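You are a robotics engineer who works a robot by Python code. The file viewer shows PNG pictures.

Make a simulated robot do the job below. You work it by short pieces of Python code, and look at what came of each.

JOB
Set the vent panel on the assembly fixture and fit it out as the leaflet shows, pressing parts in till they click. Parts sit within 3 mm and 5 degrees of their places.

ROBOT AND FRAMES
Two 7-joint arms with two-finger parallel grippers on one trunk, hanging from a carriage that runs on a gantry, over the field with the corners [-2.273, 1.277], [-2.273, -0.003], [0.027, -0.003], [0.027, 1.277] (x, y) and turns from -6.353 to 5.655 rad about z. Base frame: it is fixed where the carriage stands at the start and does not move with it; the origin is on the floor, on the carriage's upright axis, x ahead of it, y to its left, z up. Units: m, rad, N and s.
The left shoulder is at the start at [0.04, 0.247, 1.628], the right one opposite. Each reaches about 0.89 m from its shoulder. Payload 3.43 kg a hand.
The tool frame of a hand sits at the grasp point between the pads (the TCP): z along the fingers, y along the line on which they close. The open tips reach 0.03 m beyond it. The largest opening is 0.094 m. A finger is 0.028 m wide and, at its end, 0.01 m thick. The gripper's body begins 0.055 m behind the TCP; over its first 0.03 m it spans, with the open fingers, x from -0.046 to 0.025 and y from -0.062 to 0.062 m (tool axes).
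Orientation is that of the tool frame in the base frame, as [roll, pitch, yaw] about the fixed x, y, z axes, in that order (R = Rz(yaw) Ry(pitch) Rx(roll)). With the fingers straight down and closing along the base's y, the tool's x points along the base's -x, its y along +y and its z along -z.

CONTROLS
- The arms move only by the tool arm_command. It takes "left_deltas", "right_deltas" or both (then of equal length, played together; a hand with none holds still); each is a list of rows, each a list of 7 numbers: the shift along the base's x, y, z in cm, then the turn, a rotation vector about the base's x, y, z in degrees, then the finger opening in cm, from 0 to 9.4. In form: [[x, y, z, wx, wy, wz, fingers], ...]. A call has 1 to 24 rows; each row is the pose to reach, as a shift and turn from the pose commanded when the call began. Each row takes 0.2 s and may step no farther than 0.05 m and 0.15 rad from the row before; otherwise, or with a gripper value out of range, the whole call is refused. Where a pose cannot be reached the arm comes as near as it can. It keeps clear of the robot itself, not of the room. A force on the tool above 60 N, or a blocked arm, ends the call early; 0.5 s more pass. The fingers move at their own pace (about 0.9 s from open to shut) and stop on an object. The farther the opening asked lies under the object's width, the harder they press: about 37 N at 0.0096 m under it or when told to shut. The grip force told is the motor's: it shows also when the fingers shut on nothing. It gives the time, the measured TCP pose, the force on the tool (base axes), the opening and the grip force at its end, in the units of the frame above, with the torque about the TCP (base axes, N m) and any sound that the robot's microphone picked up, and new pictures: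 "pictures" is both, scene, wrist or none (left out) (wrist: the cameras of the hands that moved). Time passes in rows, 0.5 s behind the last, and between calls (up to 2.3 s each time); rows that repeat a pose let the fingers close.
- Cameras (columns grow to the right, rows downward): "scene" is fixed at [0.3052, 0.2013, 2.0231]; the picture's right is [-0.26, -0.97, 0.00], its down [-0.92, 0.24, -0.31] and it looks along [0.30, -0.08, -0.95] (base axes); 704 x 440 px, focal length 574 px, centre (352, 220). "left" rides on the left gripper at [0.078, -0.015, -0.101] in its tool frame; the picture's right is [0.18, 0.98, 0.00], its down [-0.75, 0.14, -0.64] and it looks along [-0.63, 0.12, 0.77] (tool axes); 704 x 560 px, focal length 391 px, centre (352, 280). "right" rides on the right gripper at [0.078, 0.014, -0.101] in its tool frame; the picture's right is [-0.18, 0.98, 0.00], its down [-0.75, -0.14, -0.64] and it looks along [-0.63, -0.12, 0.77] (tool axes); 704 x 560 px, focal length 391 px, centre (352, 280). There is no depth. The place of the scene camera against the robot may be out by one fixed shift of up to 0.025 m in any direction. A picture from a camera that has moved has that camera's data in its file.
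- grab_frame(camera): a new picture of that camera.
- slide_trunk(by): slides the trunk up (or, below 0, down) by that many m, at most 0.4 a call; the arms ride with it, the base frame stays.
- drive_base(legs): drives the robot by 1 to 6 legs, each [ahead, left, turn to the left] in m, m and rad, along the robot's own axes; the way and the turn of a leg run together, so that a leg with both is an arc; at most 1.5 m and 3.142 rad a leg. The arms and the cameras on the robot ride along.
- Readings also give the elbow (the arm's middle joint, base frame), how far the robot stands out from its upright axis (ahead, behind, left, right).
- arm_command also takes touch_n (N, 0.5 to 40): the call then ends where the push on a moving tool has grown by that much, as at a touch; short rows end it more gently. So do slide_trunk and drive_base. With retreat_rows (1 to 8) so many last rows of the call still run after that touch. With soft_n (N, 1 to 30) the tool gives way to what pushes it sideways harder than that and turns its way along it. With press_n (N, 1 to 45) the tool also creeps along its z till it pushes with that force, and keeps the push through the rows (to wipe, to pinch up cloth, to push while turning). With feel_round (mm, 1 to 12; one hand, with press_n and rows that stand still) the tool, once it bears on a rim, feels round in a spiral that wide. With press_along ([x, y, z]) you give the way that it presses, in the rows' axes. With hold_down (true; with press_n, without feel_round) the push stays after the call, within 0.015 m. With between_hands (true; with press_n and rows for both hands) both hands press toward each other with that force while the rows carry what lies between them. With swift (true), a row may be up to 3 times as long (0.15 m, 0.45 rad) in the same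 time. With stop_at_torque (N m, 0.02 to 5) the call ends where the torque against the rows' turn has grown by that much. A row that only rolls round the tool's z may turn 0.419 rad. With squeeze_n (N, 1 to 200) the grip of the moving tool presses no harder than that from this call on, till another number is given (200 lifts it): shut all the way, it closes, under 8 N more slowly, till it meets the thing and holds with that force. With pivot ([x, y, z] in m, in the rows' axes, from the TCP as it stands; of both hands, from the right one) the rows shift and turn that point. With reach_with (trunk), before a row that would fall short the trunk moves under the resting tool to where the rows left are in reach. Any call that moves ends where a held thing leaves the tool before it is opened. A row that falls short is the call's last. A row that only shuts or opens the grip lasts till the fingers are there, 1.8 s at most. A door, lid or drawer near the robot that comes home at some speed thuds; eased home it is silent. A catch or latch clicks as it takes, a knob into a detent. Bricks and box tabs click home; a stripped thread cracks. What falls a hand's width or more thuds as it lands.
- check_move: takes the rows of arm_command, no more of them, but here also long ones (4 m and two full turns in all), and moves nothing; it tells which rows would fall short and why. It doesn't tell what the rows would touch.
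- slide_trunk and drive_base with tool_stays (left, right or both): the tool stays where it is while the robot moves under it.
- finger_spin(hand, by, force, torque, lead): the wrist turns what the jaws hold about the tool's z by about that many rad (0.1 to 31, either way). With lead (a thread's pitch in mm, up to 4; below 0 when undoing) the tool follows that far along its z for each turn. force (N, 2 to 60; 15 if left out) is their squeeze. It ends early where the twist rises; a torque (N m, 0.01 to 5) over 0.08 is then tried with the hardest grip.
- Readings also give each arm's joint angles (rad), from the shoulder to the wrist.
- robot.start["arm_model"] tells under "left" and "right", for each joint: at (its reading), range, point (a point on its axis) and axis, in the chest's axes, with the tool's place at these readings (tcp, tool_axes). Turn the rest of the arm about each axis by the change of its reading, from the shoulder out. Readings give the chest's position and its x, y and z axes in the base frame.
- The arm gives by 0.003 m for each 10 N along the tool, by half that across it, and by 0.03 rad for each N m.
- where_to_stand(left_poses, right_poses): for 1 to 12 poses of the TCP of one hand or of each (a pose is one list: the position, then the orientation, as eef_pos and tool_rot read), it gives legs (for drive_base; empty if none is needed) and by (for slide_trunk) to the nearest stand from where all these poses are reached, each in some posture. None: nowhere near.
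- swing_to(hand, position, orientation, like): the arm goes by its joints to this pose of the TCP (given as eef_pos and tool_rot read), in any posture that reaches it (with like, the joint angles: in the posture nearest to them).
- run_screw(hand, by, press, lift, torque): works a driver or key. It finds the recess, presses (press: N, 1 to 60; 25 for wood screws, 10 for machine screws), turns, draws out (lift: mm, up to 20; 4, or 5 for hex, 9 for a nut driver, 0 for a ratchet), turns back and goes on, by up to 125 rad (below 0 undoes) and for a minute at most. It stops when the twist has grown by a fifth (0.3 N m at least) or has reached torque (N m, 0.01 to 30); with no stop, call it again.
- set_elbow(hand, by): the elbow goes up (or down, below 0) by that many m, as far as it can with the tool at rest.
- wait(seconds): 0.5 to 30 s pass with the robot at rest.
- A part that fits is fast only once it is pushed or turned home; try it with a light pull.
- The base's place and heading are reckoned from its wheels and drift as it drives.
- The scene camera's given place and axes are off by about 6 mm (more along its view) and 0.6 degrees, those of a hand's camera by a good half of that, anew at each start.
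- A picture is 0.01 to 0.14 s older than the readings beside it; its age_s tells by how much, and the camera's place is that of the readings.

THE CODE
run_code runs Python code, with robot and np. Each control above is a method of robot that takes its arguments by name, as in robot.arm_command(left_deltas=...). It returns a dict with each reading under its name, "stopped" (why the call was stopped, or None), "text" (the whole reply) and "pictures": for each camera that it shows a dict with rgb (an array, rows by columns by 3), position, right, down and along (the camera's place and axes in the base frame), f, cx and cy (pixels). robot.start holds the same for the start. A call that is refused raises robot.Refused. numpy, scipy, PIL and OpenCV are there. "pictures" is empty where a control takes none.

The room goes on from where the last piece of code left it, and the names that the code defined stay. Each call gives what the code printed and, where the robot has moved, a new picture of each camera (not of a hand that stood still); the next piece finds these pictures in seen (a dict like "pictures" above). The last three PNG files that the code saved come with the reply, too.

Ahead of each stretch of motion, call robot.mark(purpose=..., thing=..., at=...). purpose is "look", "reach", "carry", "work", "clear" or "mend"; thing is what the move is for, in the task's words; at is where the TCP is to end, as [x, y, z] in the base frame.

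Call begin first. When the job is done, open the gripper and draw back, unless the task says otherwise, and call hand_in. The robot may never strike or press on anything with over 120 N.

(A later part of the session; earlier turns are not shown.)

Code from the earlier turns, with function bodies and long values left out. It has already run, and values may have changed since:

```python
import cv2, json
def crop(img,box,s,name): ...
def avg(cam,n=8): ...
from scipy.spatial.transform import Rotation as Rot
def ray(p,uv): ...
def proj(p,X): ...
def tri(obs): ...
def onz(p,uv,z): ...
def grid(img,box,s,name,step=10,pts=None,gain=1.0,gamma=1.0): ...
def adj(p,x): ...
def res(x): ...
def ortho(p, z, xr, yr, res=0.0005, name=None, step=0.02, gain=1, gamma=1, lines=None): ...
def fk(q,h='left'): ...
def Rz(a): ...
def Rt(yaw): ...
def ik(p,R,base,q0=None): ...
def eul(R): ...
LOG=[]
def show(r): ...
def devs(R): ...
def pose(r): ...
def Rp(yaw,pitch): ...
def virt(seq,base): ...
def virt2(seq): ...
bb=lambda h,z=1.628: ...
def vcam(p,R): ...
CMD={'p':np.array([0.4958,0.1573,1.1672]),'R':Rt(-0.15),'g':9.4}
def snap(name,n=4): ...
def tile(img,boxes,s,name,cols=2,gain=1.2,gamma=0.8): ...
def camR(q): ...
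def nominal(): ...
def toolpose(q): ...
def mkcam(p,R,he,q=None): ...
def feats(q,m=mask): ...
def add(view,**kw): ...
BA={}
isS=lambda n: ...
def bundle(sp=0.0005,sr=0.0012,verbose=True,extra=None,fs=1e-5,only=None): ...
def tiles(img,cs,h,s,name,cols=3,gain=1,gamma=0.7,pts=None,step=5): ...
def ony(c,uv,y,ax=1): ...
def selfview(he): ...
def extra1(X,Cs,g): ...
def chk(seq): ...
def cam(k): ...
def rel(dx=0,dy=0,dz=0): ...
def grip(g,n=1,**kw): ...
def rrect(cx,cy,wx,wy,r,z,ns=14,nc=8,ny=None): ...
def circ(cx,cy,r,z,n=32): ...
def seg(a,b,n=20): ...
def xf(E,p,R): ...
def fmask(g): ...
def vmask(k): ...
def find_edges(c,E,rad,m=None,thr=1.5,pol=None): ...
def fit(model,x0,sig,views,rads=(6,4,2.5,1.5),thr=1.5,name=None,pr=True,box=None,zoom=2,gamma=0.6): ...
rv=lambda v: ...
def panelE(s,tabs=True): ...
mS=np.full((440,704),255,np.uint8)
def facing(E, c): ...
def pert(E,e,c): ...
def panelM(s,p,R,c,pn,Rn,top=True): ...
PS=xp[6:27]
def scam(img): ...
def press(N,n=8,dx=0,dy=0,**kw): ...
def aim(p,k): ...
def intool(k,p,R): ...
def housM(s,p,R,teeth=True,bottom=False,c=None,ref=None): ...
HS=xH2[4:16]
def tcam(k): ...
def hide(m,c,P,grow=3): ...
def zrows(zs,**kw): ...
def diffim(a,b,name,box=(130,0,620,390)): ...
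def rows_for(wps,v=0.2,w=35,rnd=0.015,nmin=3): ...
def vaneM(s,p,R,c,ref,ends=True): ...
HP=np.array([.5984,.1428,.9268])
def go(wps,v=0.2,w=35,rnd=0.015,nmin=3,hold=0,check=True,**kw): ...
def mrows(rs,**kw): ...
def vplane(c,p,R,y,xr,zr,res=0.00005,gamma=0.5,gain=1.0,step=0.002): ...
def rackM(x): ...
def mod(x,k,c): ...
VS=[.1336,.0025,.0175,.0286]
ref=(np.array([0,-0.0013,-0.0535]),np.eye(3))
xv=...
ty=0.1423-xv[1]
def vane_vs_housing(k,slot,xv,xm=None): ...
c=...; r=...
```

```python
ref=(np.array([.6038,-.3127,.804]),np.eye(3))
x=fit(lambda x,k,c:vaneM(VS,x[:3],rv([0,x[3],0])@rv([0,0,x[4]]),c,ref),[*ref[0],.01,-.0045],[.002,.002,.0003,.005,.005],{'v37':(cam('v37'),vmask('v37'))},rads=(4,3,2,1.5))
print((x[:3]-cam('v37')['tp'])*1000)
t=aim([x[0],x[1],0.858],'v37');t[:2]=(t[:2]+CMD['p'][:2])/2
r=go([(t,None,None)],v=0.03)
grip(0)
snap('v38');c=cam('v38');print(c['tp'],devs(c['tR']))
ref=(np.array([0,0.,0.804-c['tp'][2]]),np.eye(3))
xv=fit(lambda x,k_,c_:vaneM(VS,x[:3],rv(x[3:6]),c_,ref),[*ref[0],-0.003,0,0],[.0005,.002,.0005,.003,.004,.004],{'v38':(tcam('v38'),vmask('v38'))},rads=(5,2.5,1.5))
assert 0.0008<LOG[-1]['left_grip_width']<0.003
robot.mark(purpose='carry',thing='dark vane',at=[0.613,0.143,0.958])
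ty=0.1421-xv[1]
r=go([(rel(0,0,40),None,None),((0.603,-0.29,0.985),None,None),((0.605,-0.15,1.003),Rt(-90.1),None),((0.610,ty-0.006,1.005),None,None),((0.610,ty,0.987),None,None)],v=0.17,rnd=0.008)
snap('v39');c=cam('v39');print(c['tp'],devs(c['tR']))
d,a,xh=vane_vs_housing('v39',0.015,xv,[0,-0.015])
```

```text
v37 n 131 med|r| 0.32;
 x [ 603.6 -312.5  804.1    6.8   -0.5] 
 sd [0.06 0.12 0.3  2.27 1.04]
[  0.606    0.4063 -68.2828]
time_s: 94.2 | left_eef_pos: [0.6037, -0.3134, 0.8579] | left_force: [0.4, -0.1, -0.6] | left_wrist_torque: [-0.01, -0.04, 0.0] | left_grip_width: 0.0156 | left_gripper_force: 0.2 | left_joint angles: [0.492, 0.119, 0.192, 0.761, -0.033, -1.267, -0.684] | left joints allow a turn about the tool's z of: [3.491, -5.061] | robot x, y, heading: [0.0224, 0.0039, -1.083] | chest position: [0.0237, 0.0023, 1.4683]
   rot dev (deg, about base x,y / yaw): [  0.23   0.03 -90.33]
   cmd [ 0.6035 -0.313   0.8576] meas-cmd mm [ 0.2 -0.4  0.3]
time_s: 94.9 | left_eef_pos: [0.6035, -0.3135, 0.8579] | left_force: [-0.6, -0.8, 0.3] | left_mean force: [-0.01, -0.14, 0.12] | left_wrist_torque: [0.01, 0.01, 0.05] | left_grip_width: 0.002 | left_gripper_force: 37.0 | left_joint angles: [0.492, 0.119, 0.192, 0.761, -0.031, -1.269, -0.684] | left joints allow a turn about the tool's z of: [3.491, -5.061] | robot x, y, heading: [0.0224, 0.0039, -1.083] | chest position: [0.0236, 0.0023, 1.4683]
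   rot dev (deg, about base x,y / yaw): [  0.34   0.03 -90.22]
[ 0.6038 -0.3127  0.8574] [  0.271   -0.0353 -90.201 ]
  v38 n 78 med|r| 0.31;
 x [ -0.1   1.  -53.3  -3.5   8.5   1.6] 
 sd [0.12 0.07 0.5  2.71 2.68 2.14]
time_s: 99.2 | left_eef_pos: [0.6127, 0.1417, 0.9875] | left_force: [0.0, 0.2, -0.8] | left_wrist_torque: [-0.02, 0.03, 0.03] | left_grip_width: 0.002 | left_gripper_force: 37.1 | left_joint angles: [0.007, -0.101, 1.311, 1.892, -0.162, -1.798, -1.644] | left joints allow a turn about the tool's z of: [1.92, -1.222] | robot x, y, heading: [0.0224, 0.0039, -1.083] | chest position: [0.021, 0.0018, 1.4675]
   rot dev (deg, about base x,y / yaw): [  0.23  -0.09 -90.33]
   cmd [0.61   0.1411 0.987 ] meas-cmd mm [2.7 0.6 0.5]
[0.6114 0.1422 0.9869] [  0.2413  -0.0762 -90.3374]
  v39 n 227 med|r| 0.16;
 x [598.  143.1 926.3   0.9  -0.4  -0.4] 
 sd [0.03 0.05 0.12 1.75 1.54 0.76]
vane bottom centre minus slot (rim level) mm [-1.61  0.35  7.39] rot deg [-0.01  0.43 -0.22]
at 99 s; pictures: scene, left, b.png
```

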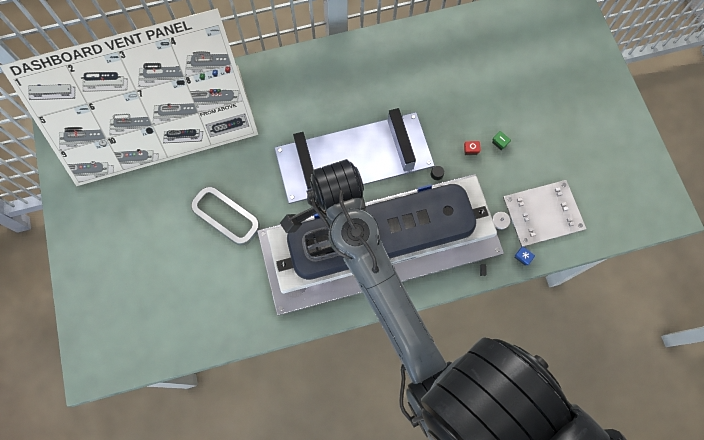

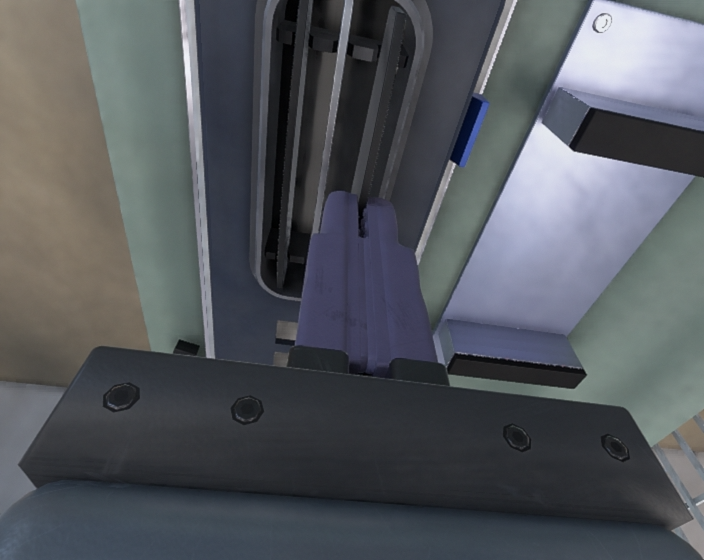

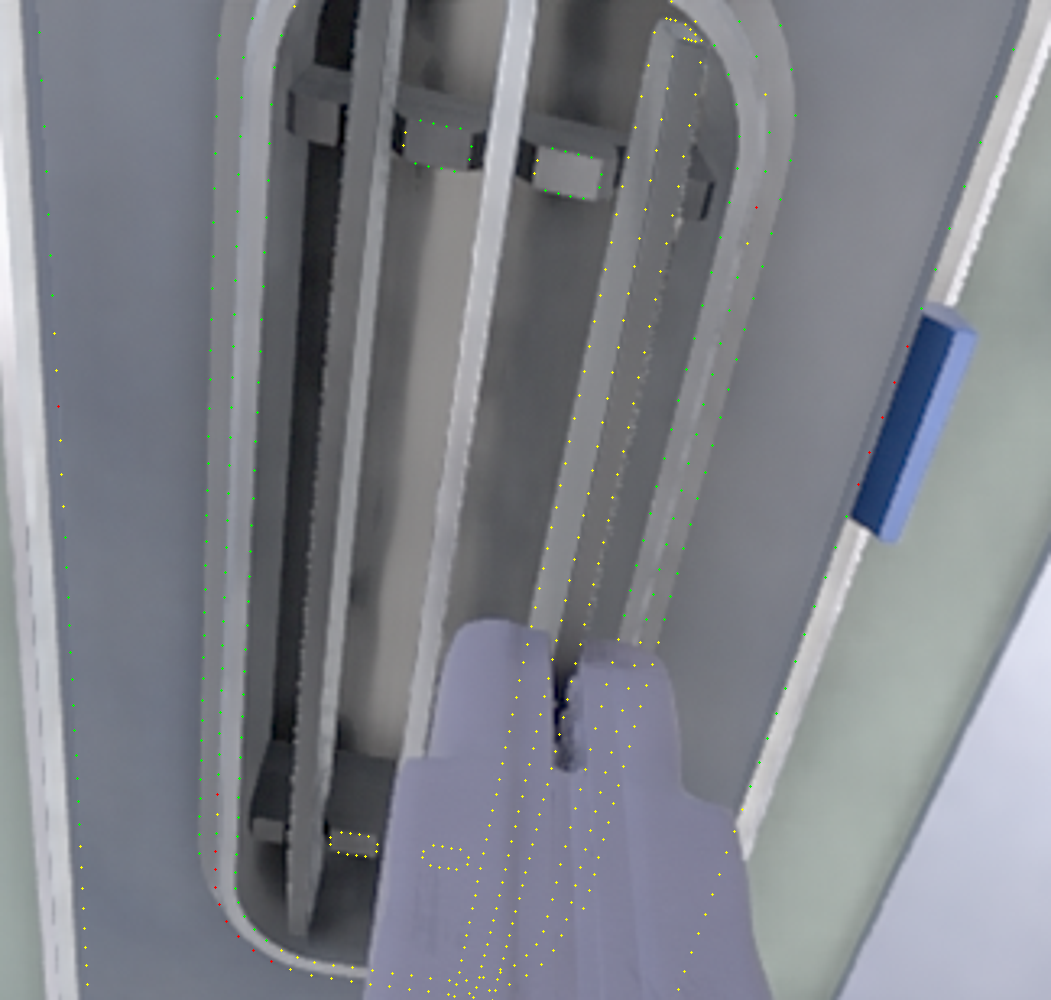

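```python
r=go([(rel(0,-0.2,-9),Rt(-90.1),None),(rel(2.3,-0.2,-15.5),None,None),(rel(2.3,-0.2,-31),None,None)],v=0.018,rnd=0,touch_n=5)
snap('v40');d,a,xh=vane_vs_housing('v40',0.015,xv,[0,-0.015])
# ring: origin top centre. outW,outL,outR,inW,inL,inR,height
def ringM(s,p,R,c,ref):
    On=xf(rrect(0,0,.068,.156,.024,0,8,8,30),*ref);f=facing(On,c)
    O=rrect(0,0,s[0],s[1],s[2],0,8,8,30);Bt=rrect(0,0,s[0]+2*s[7],s[1]+2*s[7],s[2]+s[7],-s[6],8,8,30)[f]
    return xf(np.vstack([O,rrect(0,0,s[3],s[4],s[5],0,8,8,30),Bt]),p,R)
ortho(BA['C']['S'],0.811,(0.66,0.84),(0.28,0.46),0.0003,'a.png');
ortho(cam('v14'),0.811,(0.66,0.84),(0.28,0.46),0.0003,'c.png');
```

```text
time_s: 101.7 | left_eef_pos: [0.613, 0.1419, 0.9585] | left_force: [0.1, 0.0, 2.0] | left_wrist_torque: [-0.01, -0.03, 0.05] | left_grip_width: 0.002 | left_gripper_force: 37.2 | left_joint angles: [-0.007, -0.103, 1.302, 1.815, -0.166, -1.712, -1.63] | left joints allow a turn about the tool's z of: [2.094, -5.585] | robot x, y, heading: [0.0224, 0.0039, -1.083] | chest position: [0.0213, 0.0018, 1.4676]
   rot dev (deg, about base x,y / yaw): [  0.17  -0.09 -90.22]
   cmd [0.6123 0.1409 0.956 ] meas-cmd mm [0.7 1.  2.5]
  v40 n 201 med|r| 0.18;
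 x [598.6 143.1 926.8   1.6  -0.7  -0.5] 
 sd [0.03 0.04 0.11 1.69 1.58 0.73]
vane bottom centre minus slot (rim level) mm [  0.09   0.17 -22.08] rot deg [-0.09  0.37 -0.13]
at 102 s; pictures: scene, left, b.png, a.png, c.png
```

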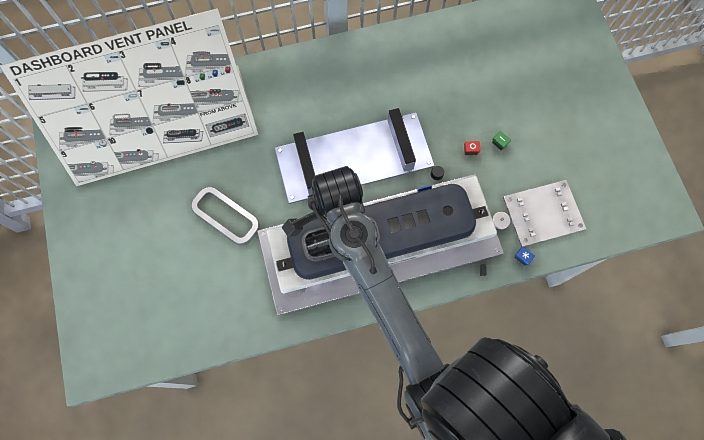

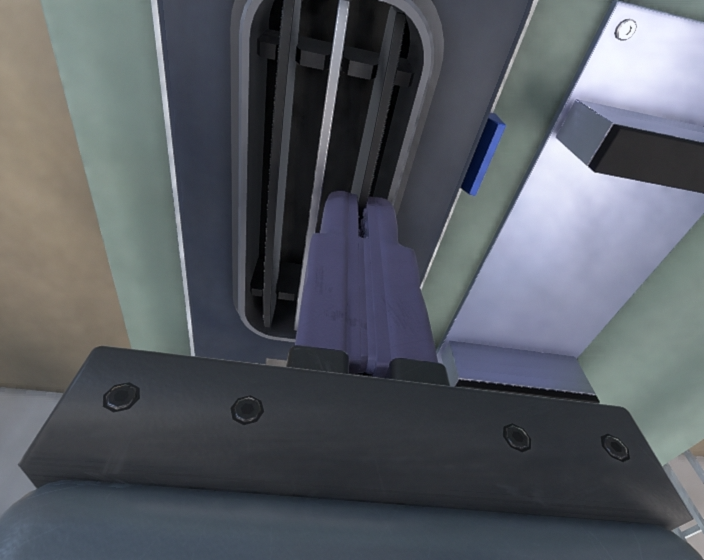

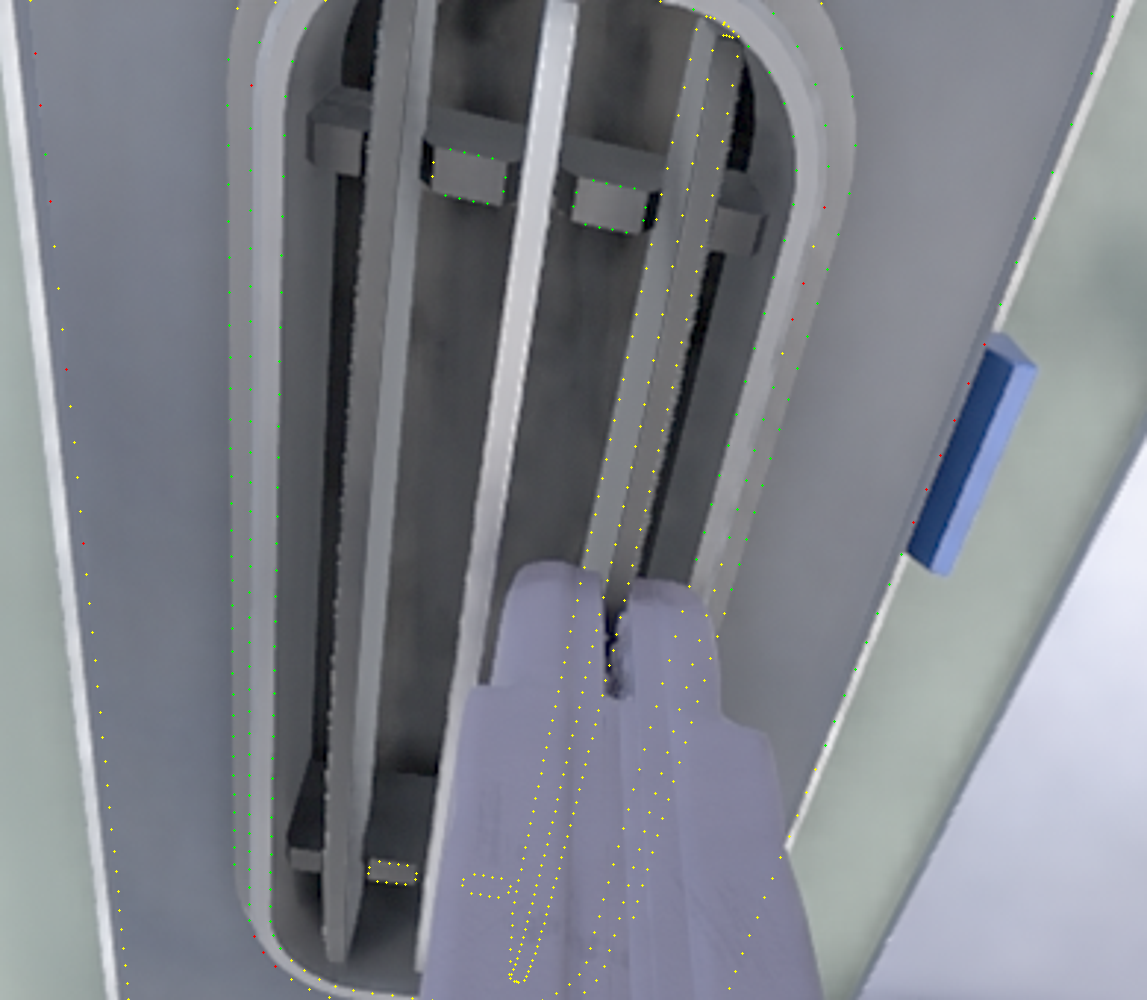

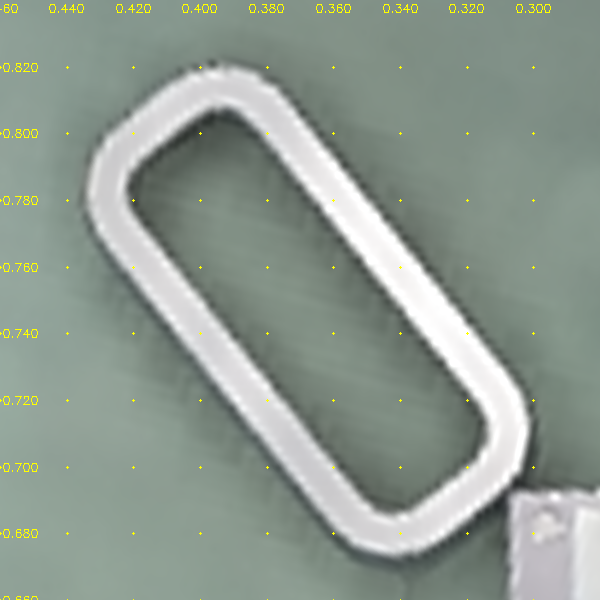

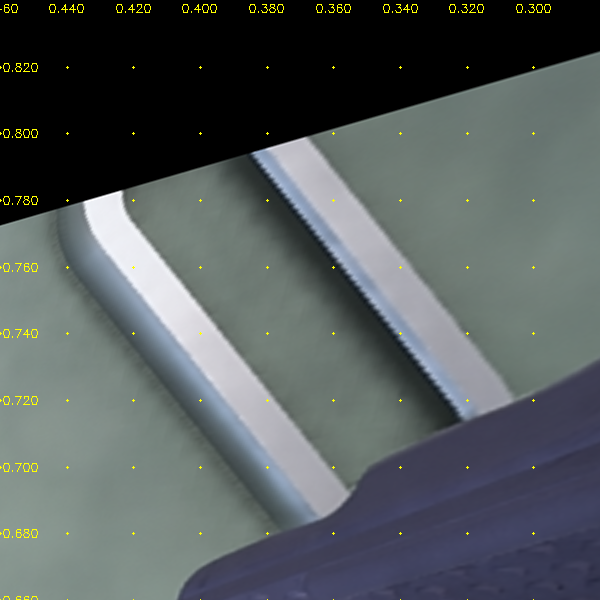

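```python
ks=['v14','v15','S'];views={k:(cam(k),vmask(k) if k!='S' else mS) for k in ks};ref=(np.array([.7465,.368,.811]),Rz(-51.3))
RS0=[.067,.155,.022,.044,.132,.012,.011,0.0]
xRg=fit(lambda x,k,c:pert(ringM(x[4:12],x[:3],rv([0,0,x[3]]),c,ref),x[12+6*ks.index(k):18+6*ks.index(k)],c),[*ref[0],np.radians(-51.3)]+RS0+[0]*18,[.003]*3+[.02]+[.003]*7+[.001]+([.0005]*3+[.0012]*3)*3,views,rads=(6,4,3,2,1.5),name='a.png')
yR=-90+np.degrees(xRg[3]);print(yR)
print(chk([(rel(0,0,30),Rt(-90)),((xRg[0],xRg[1],0.975),Rt(yR)),((xRg[0],xRg[1],0.833+0.068),Rt(yR)),((xRg[0],xRg[1]-0.02,0.98+0.068),Rt(yR)),((.598,.142,0.985+0.068),Rt(-90)),((.598,.0,0.995+0.068),Rt(-90)),((.754,-.208,0.85+0.068),Rt(-13)),((.755,-.278,0.85+0.068),Rt(-65))]))
```

```text
v14 n 141 med|r| 0.09;  v15 n 84 med|r| 0.14;  S n 269 med|r| 0.1;
 x [ 747.1  367.8  809.6 -894.1   69.1  156.8   24.7   45.5  132.8   13.    10.3   -1.1    0.1    0.2   -0.2    0.5   -0.1    0.2   -0.1   -0.2    0.1    0.4
   -0.    -0.3   -0.     0.     0.     0.1   -0.1    0.2] 
 sd [0.66 0.76 0.81 1.94 0.25 0.66 0.71 0.19 0.49 0.45 0.29 0.26 0.44 0.43 0.44 1.06 1.09 1.09 0.43 0.45 0.45 1.08 1.12 1.14 0.48 0.48 0.5  0.77 0.53 1.09]
-141.22843623487154
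left hand would fall short: row 6, 8 (row 6: joint 6 at its end (1 is at the shoulder); short by 0.021 m and 0.0 rad; the last pose is in reach with the trunk moved by -0.15 m; with reach_with the robot looks for a place from which the rows are in reach)
at 102 s; pictures: scene, a.png
```

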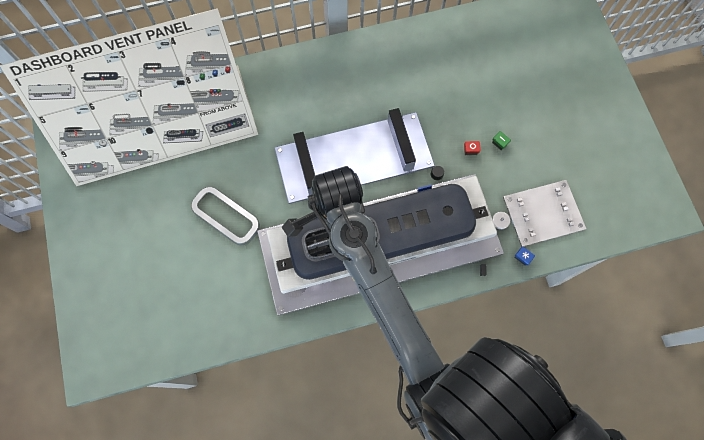

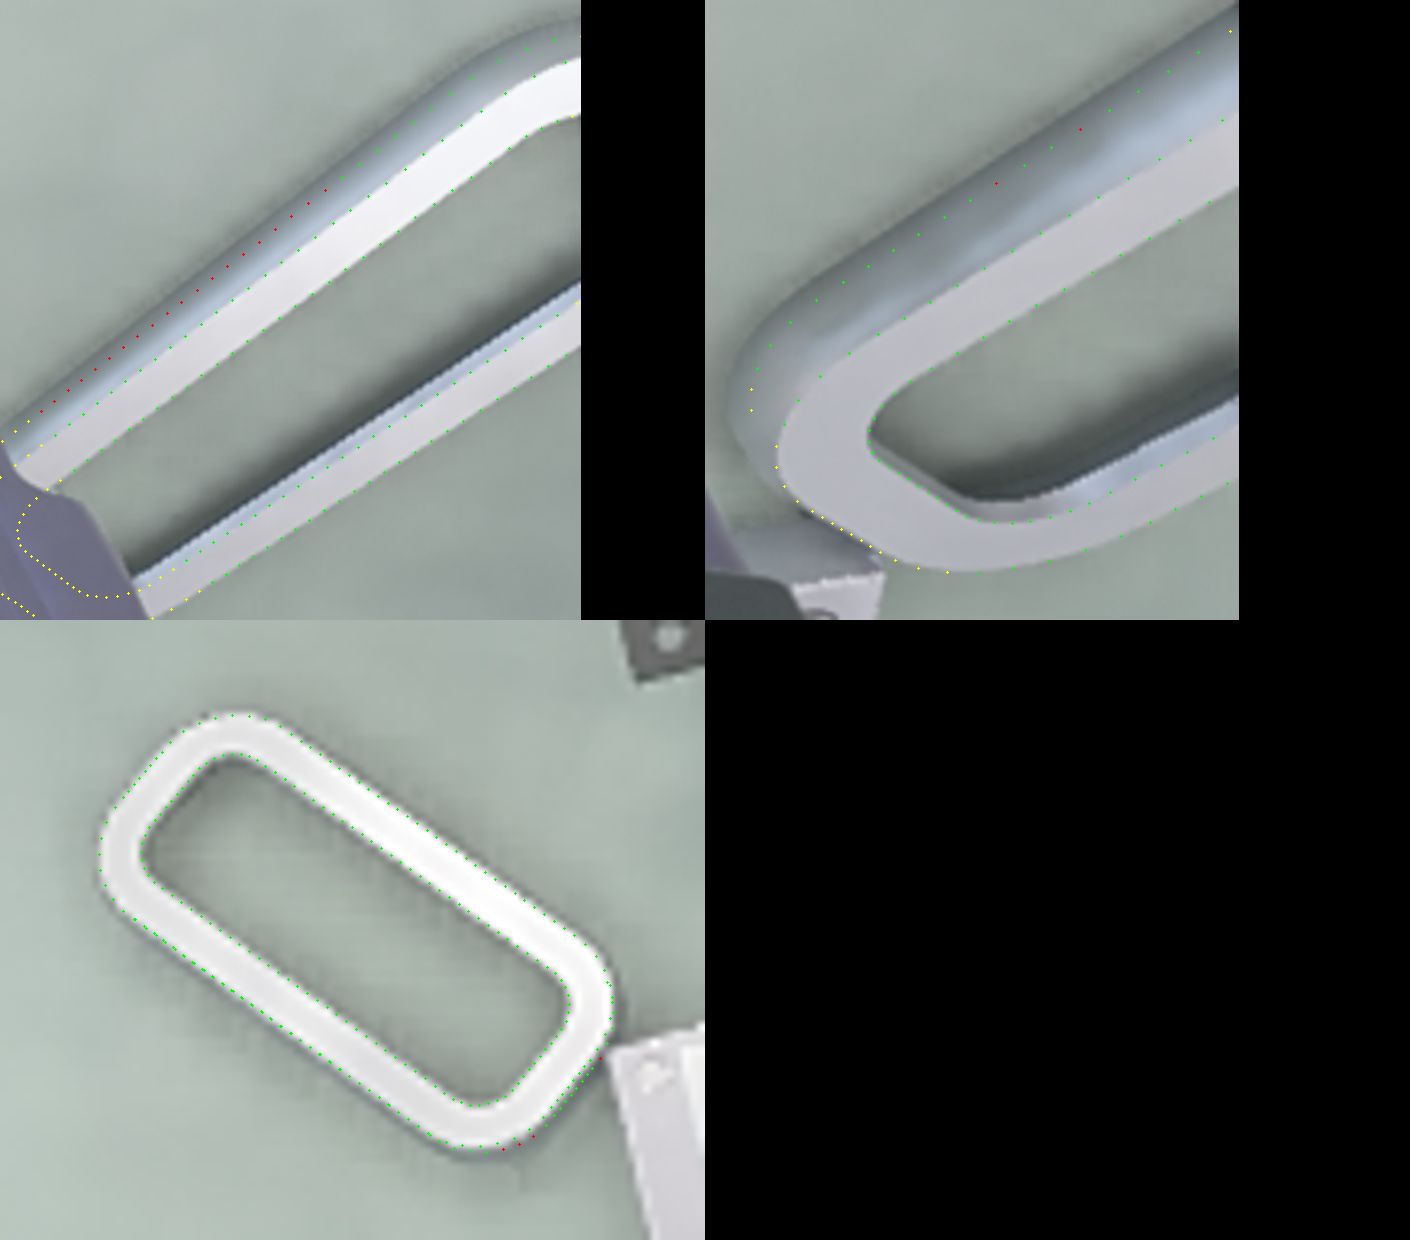

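```python
def slide(by,**kw):
    z0=LOG[-1]['chest position'][2]
    r=show(robot.slide_trunk(by=by,**kw));CMD['p']=CMD['p']+[0,0,r['chest position'][2]-z0];print('   cmd',CMD['p'],((pose(r)[0]-CMD['p'])*1000).round(1));return r
robot.mark(purpose='clear',thing='dark vane',at=[0.613,0.142,0.99])
r=robot.arm_command(left_deltas=[[0,0,0.08,0,0,0,0.55]]*2);show(r);CMD['p']=CMD['p']+[0,0,0.0008];CMD['g']=0.55
assert LOG[-1]['left_grip_width']>0.004
robot.mark(purpose='reach',thing='trim ring',at=[xRg[0],xRg[1],0.833])
r=go([(rel(0,0,30),None,None),((0.63,0.17,0.99),Rt(-96),None),((xRg[0],xRg[1],0.965),Rt(yR),8.8)],v=0.17,rnd=0.006)
r=slide(-0.08)
snap('v41');c=cam('v41');print(c['tp'],devs(c['tR']))
ks=['v41','v14','v15'];views={k:(cam(k),vmask(k) if k!='S' else mS) for k in ks}
RS0=list(xRg[4:10])+[.012,0.0007]
xRg=fit(lambda x,k,c:pert(ringM(x[4:12],x[:3],rv([0,0,x[3]]),c,ref),x[12+6*ks.index(k):18+6*ks.index(k)],c),list(xRg[:4])+RS0+[0]*18,[.003]*3+[.02]+[.003]*7+[.001]+([.0005]*3+[.0012]*3)*3,views,rads=(6,4,3,2,1.5),name='a.png')
```

```text
time_s: 102.6 | left_eef_pos: [0.6129, 0.142, 0.9586] | left_force: [-0.1, 0.1, 1.3] | left_wrist_torque: [-0.03, -0.01, 0.04] | left_grip_width: 0.0057 | left_gripper_force: 0.1 | left_joint angles: [-0.007, -0.103, 1.302, 1.815, -0.166, -1.712, -1.63] | left joints allow a turn about the tool's z of: [2.094, -5.585] | robot x, y, heading: [0.0223, 0.0039, -1.083] | chest position: [0.0211, 0.0018, 1.4675]
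   rot dev (deg, about base x,y / yaw): [  0.17  -0.09 -90.22]
time_s: 105.4 | left_eef_pos: [0.7461, 0.3683, 0.966] | left_force: [0.6, 0.8, 0.1] | left_wrist_torque: [0.02, 0.02, 0.01] | left_grip_width: 0.0884 | left_gripper_force: 0.1 | left_joint angles: [-0.098, 0.59, 1.688, 0.929, -0.545, -1.515, -2.508] | left joints allow a turn about the tool's z of: [2.443, -6.283] | robot x, y, heading: [0.0224, 0.0039, -1.083] | chest position: [0.0211, 0.0018, 1.4675]
   rot dev (deg, about base x,y / yaw): [   0.22   -0.04 -141.44]
   cmd [0.7471 0.3678 0.965 ] meas-cmd mm [-1.   0.5  1. ]
time_s: 106.9 | left_eef_pos: [0.7468, 0.3673, 0.8868] | left_force: [-1.4, -0.7, -0.9] | left_wrist_torque: [0.01, 0.0, -0.02] | left_grip_width: 0.0884 | left_gripper_force: 0.2 | left_joint angles: [-0.091, 0.585, 1.686, 0.939, -0.508, -1.518, -2.539] | robot x, y, heading: [0.0224, 0.0039, -1.083] | chest position: [0.0216, 0.0007, 1.3876]
   rot dev (deg, about base x,y / yaw): [   0.29   -0.13 -141.32]
   cmd [0.7471 0.3678 0.8851] [-0.3 -0.5  1.7]
[0.7466 0.3674 0.8858] [   0.2344   -0.1447 -141.3071]
  v41 n 188 med|r| 0.08;  v14 n 142 med|r| 0.08;  v15 n 83 med|r| 0.08;
 x [ 747.3  367.8  809.4 -894.5   69.   156.3   24.8   45.7  133.1   13.    10.7    2.7    0.1    0.2   -0.2    0.6   -0.4    0.3   -0.1    0.2    0.     0.2
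    0.     0.1    0.    -0.4    0.1    0.4   -0.4   -0.6] 
 sd [0.4  0.52 0.58 1.2  0.21 0.57 0.37 0.15 0.42 0.22 0.41 0.41 0.45 0.41 0.39 1.12 1.14 1.07 0.42 0.41 0.42 0.98 1.02 1.   0.42 0.42 0.41 1.01 1.1  1.1 ]
at 107 s; pictures: scene, right, left, a.png
```

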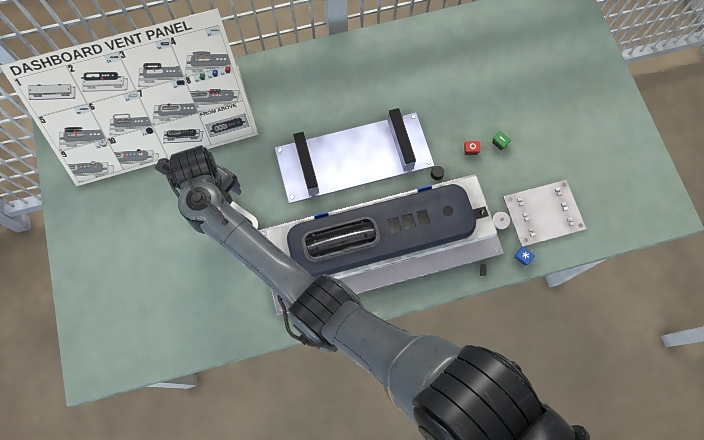

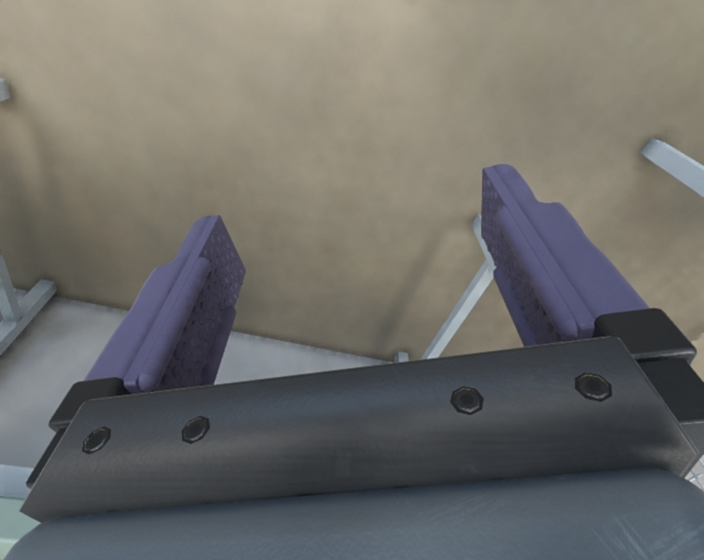

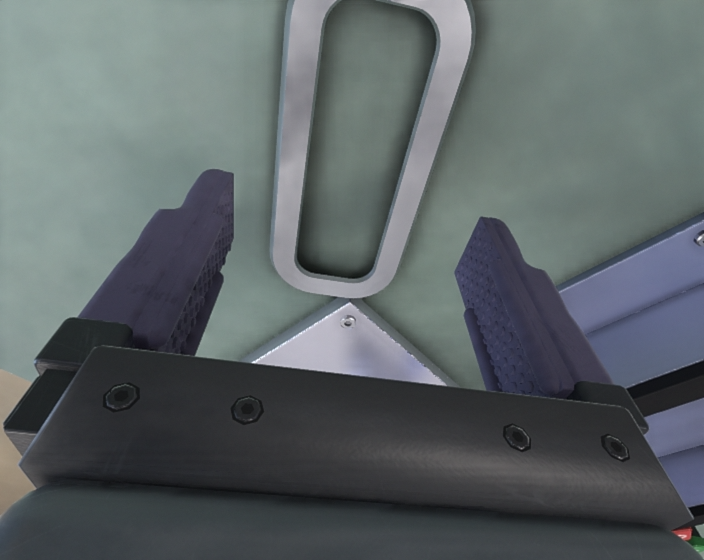

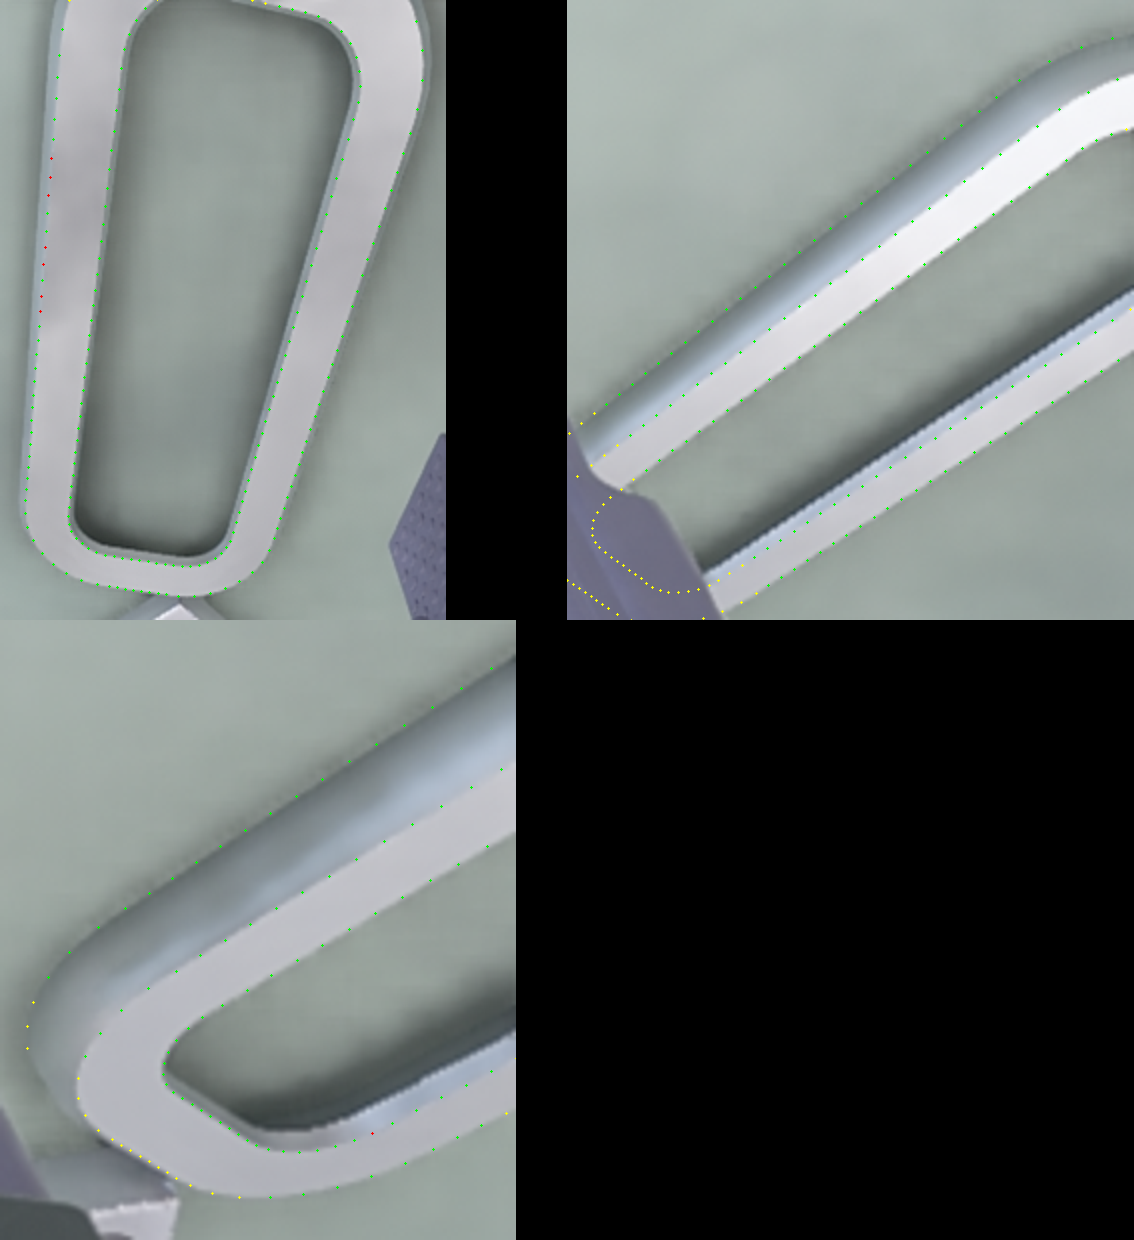

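```python
RS=xRg[4:12]
t=aim([xRg[0],xRg[1],0.8322],'v41')
r=go([(t,None,None)],v=0.06)
snap('v42');c=cam('v42');print(c['tp'],devs(c['tR']))
grip(0)
snap('v43');c=cam('v43');print(c['tp'],devs(c['tR']))
def ringT(s,p,R): return xf(np.vstack([rrect(0,0,s[0],s[1],s[2],0,8,8,30),rrect(0,0,s[3],s[4],s[5],0,8,8,30)]),p,R)
xr=fit(lambda x,k,c:ringT(RS,x[:3],rv(x[3:6])),[0,0,xRg[2]-c['tp'][2],0,0,0],[.002]*3+[.01]*3,{'v43':(tcam('v43'),vmask('v43'))},rads=(5,3,2,1.5),name='a.png',gamma=1)
```

```text
time_s: 108.6 | left_eef_pos: [0.7481, 0.3683, 0.832] | left_force: [0.3, 0.2, 0.0] | left_wrist_torque: [-0.01, -0.01, -0.01] | left_grip_width: 0.0884 | left_gripper_force: 0.0 | left_joint angles: [-0.133, 0.646, 1.606, 0.684, -0.435, -1.307, -2.559] | left joints allow a turn about the tool's z of: [1.047, -6.283] | robot x, y, heading: [0.0224, 0.0039, -1.083] | chest position: [0.0215, 0.0007, 1.3876]
   rot dev (deg, about base x,y / yaw): [   0.29   -0.13 -141.32]
   cmd [0.7479 0.3683 0.8315] meas-cmd mm [0.2 0.  0.5]
[0.7486 0.369  0.8312] [   0.2304   -0.0944 -141.2677]
time_s: 109.7 | left_eef_pos: [0.748, 0.3682, 0.8319] | left_force: [-0.4, -0.3, 0.5] | left_mean force: [-0.04, 0.22, 0.03] | left_wrist_torque: [-0.03, -0.02, 0.0] | left_grip_width: 0.0729 | left_gripper_force: 37.3 | left_joint angles: [-0.134, 0.646, 1.606, 0.684, -0.435, -1.307, -2.559] | left joints allow a turn about the tool's z of: [1.047, -6.283] | robot x, y, heading: [0.0224, 0.0039, -1.083] | chest position: [0.0215, 0.0007, 1.3876]
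   rot dev (deg, about base x,y / yaw): [   0.29   -0.13 -141.32]
[0.7485 0.3689 0.8311] [   0.2383   -0.0998 -141.2676]
  v43 n 164 med|r| 0.1;
 x [  0.2  -1.  -21.9  -2.4  -1.2   1.9] 
 sd [0.03 0.03 0.09 1.32 3.75 0.64]
at 110 s; pictures: scene, left, a.png
```

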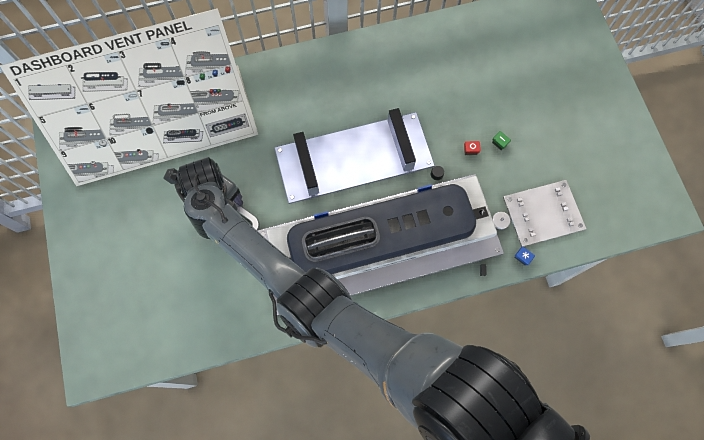

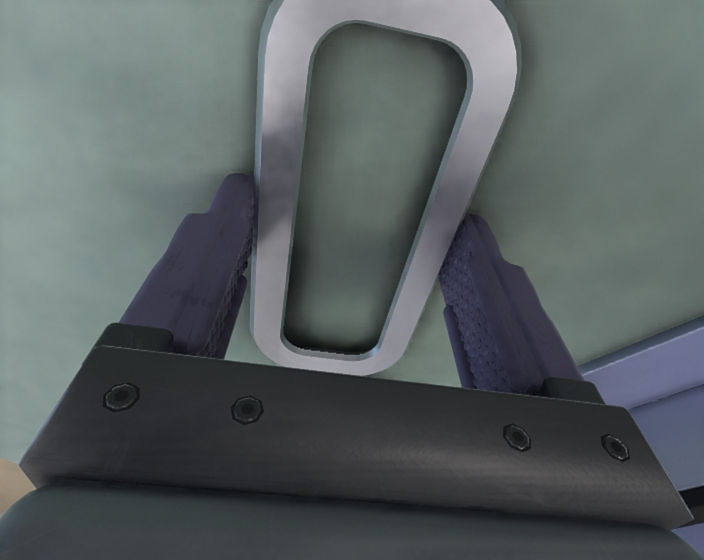

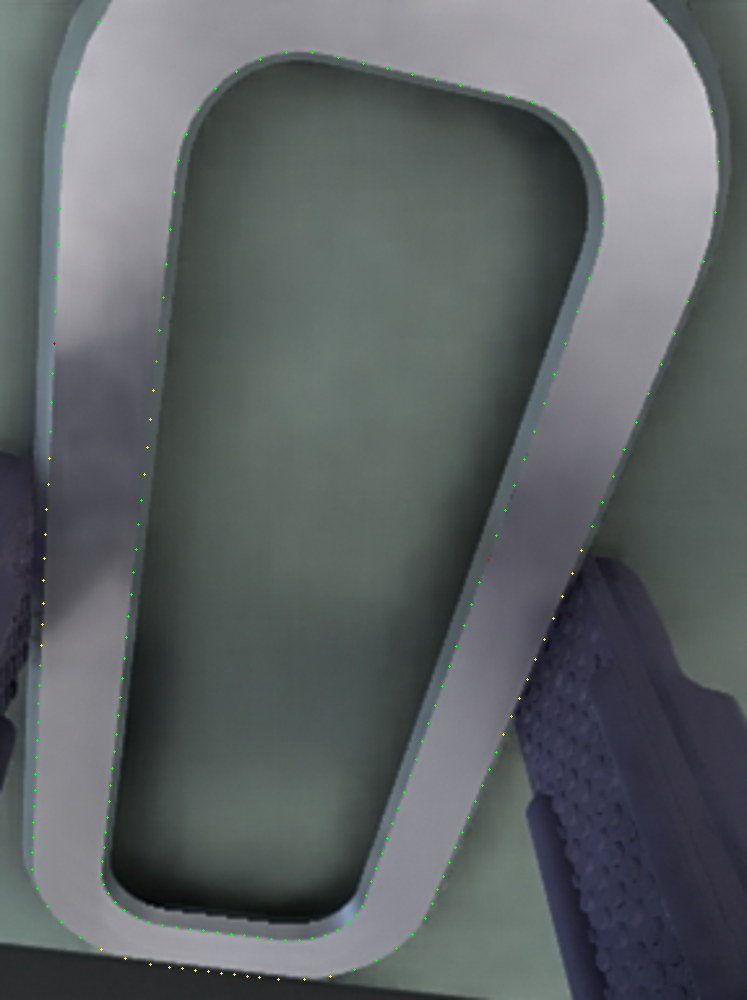

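```python
robot.mark(purpose='carry',thing='trim ring',at=[0.598,0.144,0.952])
r=slide(0.06)
r=go([((0.74,0.36,0.96),None,None),((0.68,0.27,0.988),Rt(-118),None),((0.602,0.150,0.988),Rt(-90.15),None),((0.598,0.1435,0.966),None,None)],v=0.15,rnd=0.007)
snap('v44');c=cam('v44');print(c['tp'],devs(c['tR']))
def polymask(c,P):
    k=np.zeros((560,704),np.uint8);cv2.fillConvexPoly(k,cv2.convexHull(proj(c,P).round().astype(np.int32)),255);return k
def ring_vs_housing(k):
    c=cam(k);tc=tcam(k);B=c['tR']@Rt(-90).T
    x=fit(lambda x,k,c:ringT(RS,x[:3],rv(x[3:6])),xr,[.002]*3+[.01]*3,{k:(tc,vmask(k))},rads=(4,2,1.5))
    o=polymask(tc,xf(np.vstack([rrect(0,0,.075,.163,.027,-.011),rrect(0,0,.071,.159,.026,0)]),x[:3],rv(x[3:]))[:,:3]);i=polymask(tc,xf(rrect(0,0,.043,.130,.012,-.003),x[:3],rv(x[3:]))[:,:3])&polymask(tc,xf(rrect(0,0,.043,.130,.012,0),x[:3],rv(x[3:]))[:,:3])
    m=vmask(k);m[(o>0)&(i==0)]=0
    for xx in(-.015,0,.015): m=hide(m,c,vaneM(VS,HP+[xx,0,-.022],np.eye(3),c,(HP+[xx,0,0],np.eye(3)))[:,:3],0) if xx else m
    def mod(x,k_,c_):
        R=rv(x[3:6])
        return np.vstack([housM(HS,x[:3],R,True,False,c_,(HP,np.eye(3))),xf(rrect(PS[6],PS[7],PS[3],PS[4],PS[5],PS[20]-0.0105,12,8,90),x[:3],R),vaneM([.1336,.0028,.0175,.0286],x[:3]+R@[x[6],0,-.022],R@rv([0,x[7],0]),c,(HP,np.eye(3)),False)])
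    xh=fit(mod,[*HP,0,0,-.001,0,0],[.002]*3+[.002,.002,.005,.0003,.02],{k:(c,m)},rads=(6,4,2.5,1.5),name='b.png',gamma=0.5)
    pv=c['tp']+B@x[:3];Rh=rv(xh[3:6]);d=Rh.T@(pv-xh[:3]);a=Rot.from_matrix(Rh.T@B@rv(x[3:])).as_rotvec(degrees=True)
    print('ring top centre minus rim mm',(d*1000).round(2),'rot deg',a.round(2));return d,a
d,a=ring_vs_housing('v44')
```

```text
time_s: 111.0 | left_eef_pos: [0.7469, 0.369, 0.8913] | left_force: [0.0, 0.2, 0.0] | left_wrist_torque: [0.03, -0.04, -0.03] | left_grip_width: 0.0729 | left_gripper_force: 36.4 | left_joint angles: [-0.131, 0.642, 1.606, 0.689, -0.426, -1.309, -2.567] | robot x, y, heading: [0.0224, 0.0039, -1.083] | chest position: [0.0219, 0.0018, 1.4475]
   rot dev (deg, about base x,y / yaw): [   0.29   -0.13 -141.32]
   cmd [0.7479 0.3683 0.8914] [-1.   0.7 -0.1]
time_s: 114.3 | left_eef_pos: [0.5961, 0.1417, 0.9649] | left_force: [-0.1, 0.0, 0.5] | left_wrist_torque: [-0.02, 0.02, 0.01] | left_grip_width: 0.0729 | left_gripper_force: 36.3 | left_joint angles: [0.017, -0.147, 1.354, 1.925, -0.237, -1.789, -1.613] | left joints allow a turn about the tool's z of: [1.92, -1.222] | robot x, y, heading: [0.0224, 0.0039, -1.083] | chest position: [0.022, 0.0019, 1.4475]
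   rot dev (deg, about base x,y / yaw): [  0.06  -0.09 -90.16]
   cmd [0.598  0.1435 0.966 ] meas-cmd mm [-1.9 -1.8 -1.1]
[0.5963 0.1425 0.9647] [  0.1319  -0.1179 -90.107 ]
  v44 n 168 med|r| 0.09;
 x [  0.2  -0.9 -22.   -3.1  -3.2   1.5] 
 sd [0.03 0.03 0.08 1.24 3.74 0.62]
  v44 n 323 med|r| 0.17;
 x [597.4 142.9 926.8   2.5   1.3  -0.6   0.   11.7] 
 sd [0.06 0.06 0.1  1.18 1.67 0.53 0.06 2.45]
ring top centre minus rim mm [-0.79 -1.27 15.92] rot deg [-0.19 -0.38  0.01]
at 114 s; pictures: scene, right, left, b.png
```

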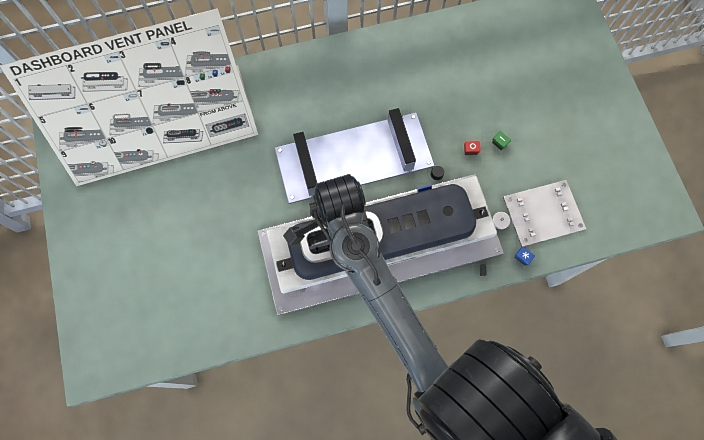

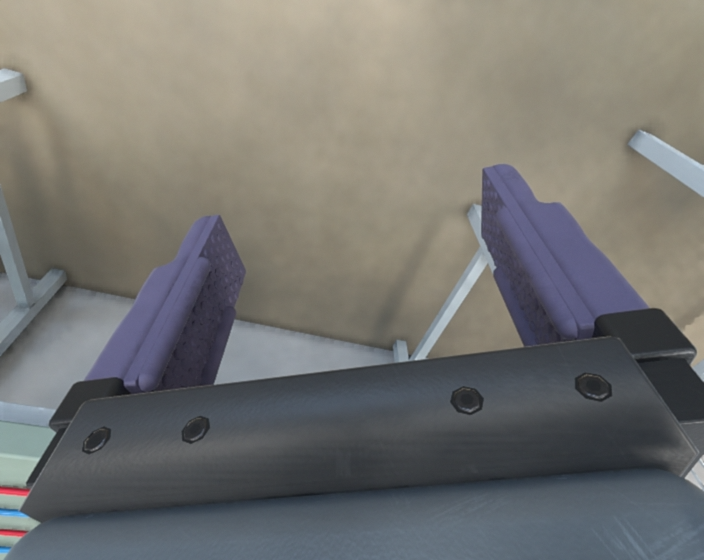

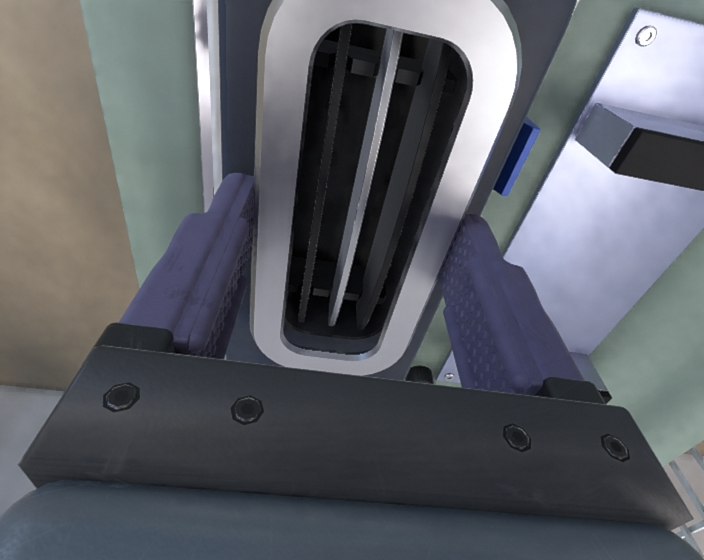

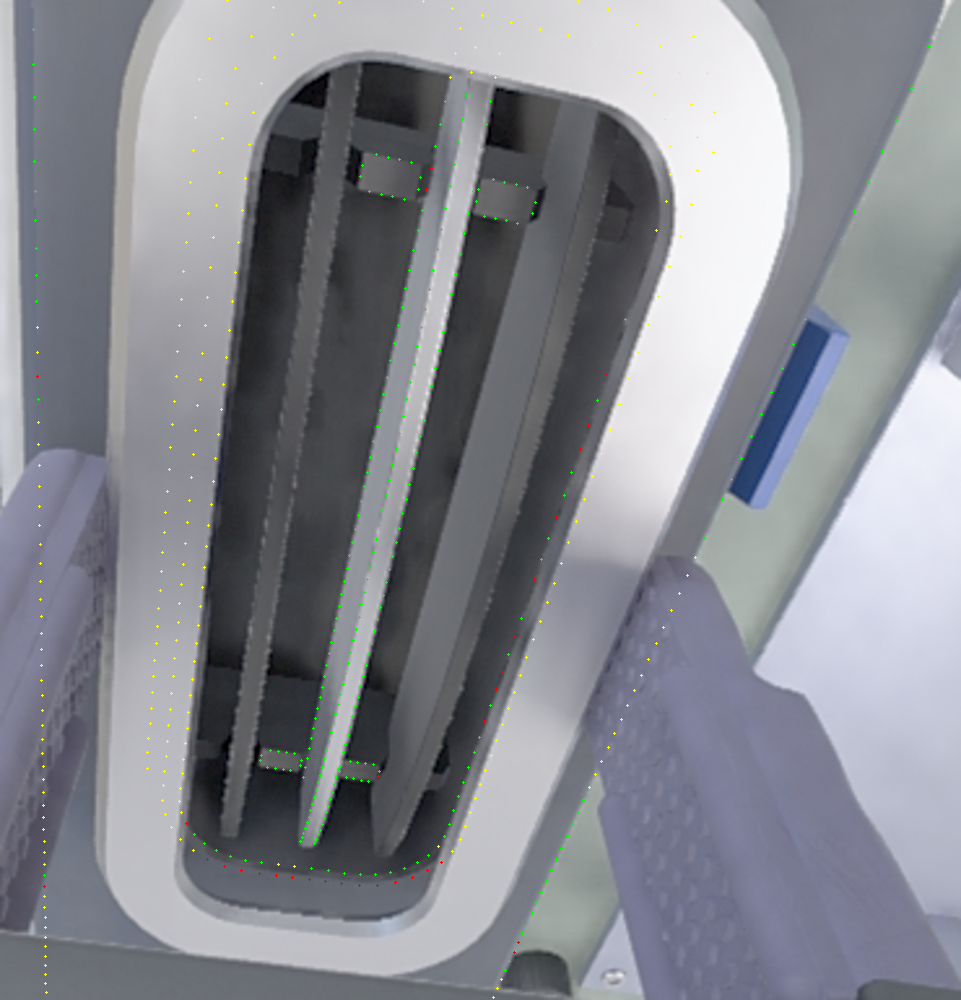

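```python
r=go([(rel(0.5,0.8,-3),None,None),(rel(0.5,0.8,-14.5),None,None)],v=0.012,rnd=0,touch_n=6)
snap('v45');d,a=ring_vs_housing('v45')
```

```text
time_s: 116.8 | left_eef_pos: [0.5984, 0.1437, 0.9529] | left_force: [-0.2, -2.0, 1.3] | left_wrist_torque: [0.06, 0.01, -0.04] | left_grip_width: 0.0729 | left_gripper_force: 36.8 | left_joint angles: [0.014, -0.14, 1.356, 1.888, -0.241, -1.761, -1.613] | left joints allow a turn about the tool's z of: [1.92, -1.396] | robot x, y, heading: [0.0224, 0.0039, -1.083] | chest position: [0.022, 0.0015, 1.4475] | stopped in row 9 (left hand): the force on the tool changed by as much as was asked; the commanded pose now lies on the row's line, as far along as the tool got
   rot dev (deg, about base x,y / yaw): [  0.     0.15 -90.39]
   cmd [0.5985 0.1443 0.9529] meas-cmd mm [-0.1 -0.6  0. ]
  v45 n 168 med|r| 0.1;
 x [  0.2  -0.9 -22.   -2.6  -1.7   1.5] 
 sd [0.03 0.03 0.08 1.25 3.74 0.63]
  v45 n 254 med|r| 0.11;
 x [597.7 142.7 926.8   3.    0.2  -2.    0.1  13.9] 
 sd [0.06 0.06 0.1  1.21 1.7  0.52 0.06 2.41]
ring top centre minus rim mm [0.4  0.53 4.25] rot deg [-0.29  0.02 -0.13]
at 117 s; pictures: scene, left, b.png
```

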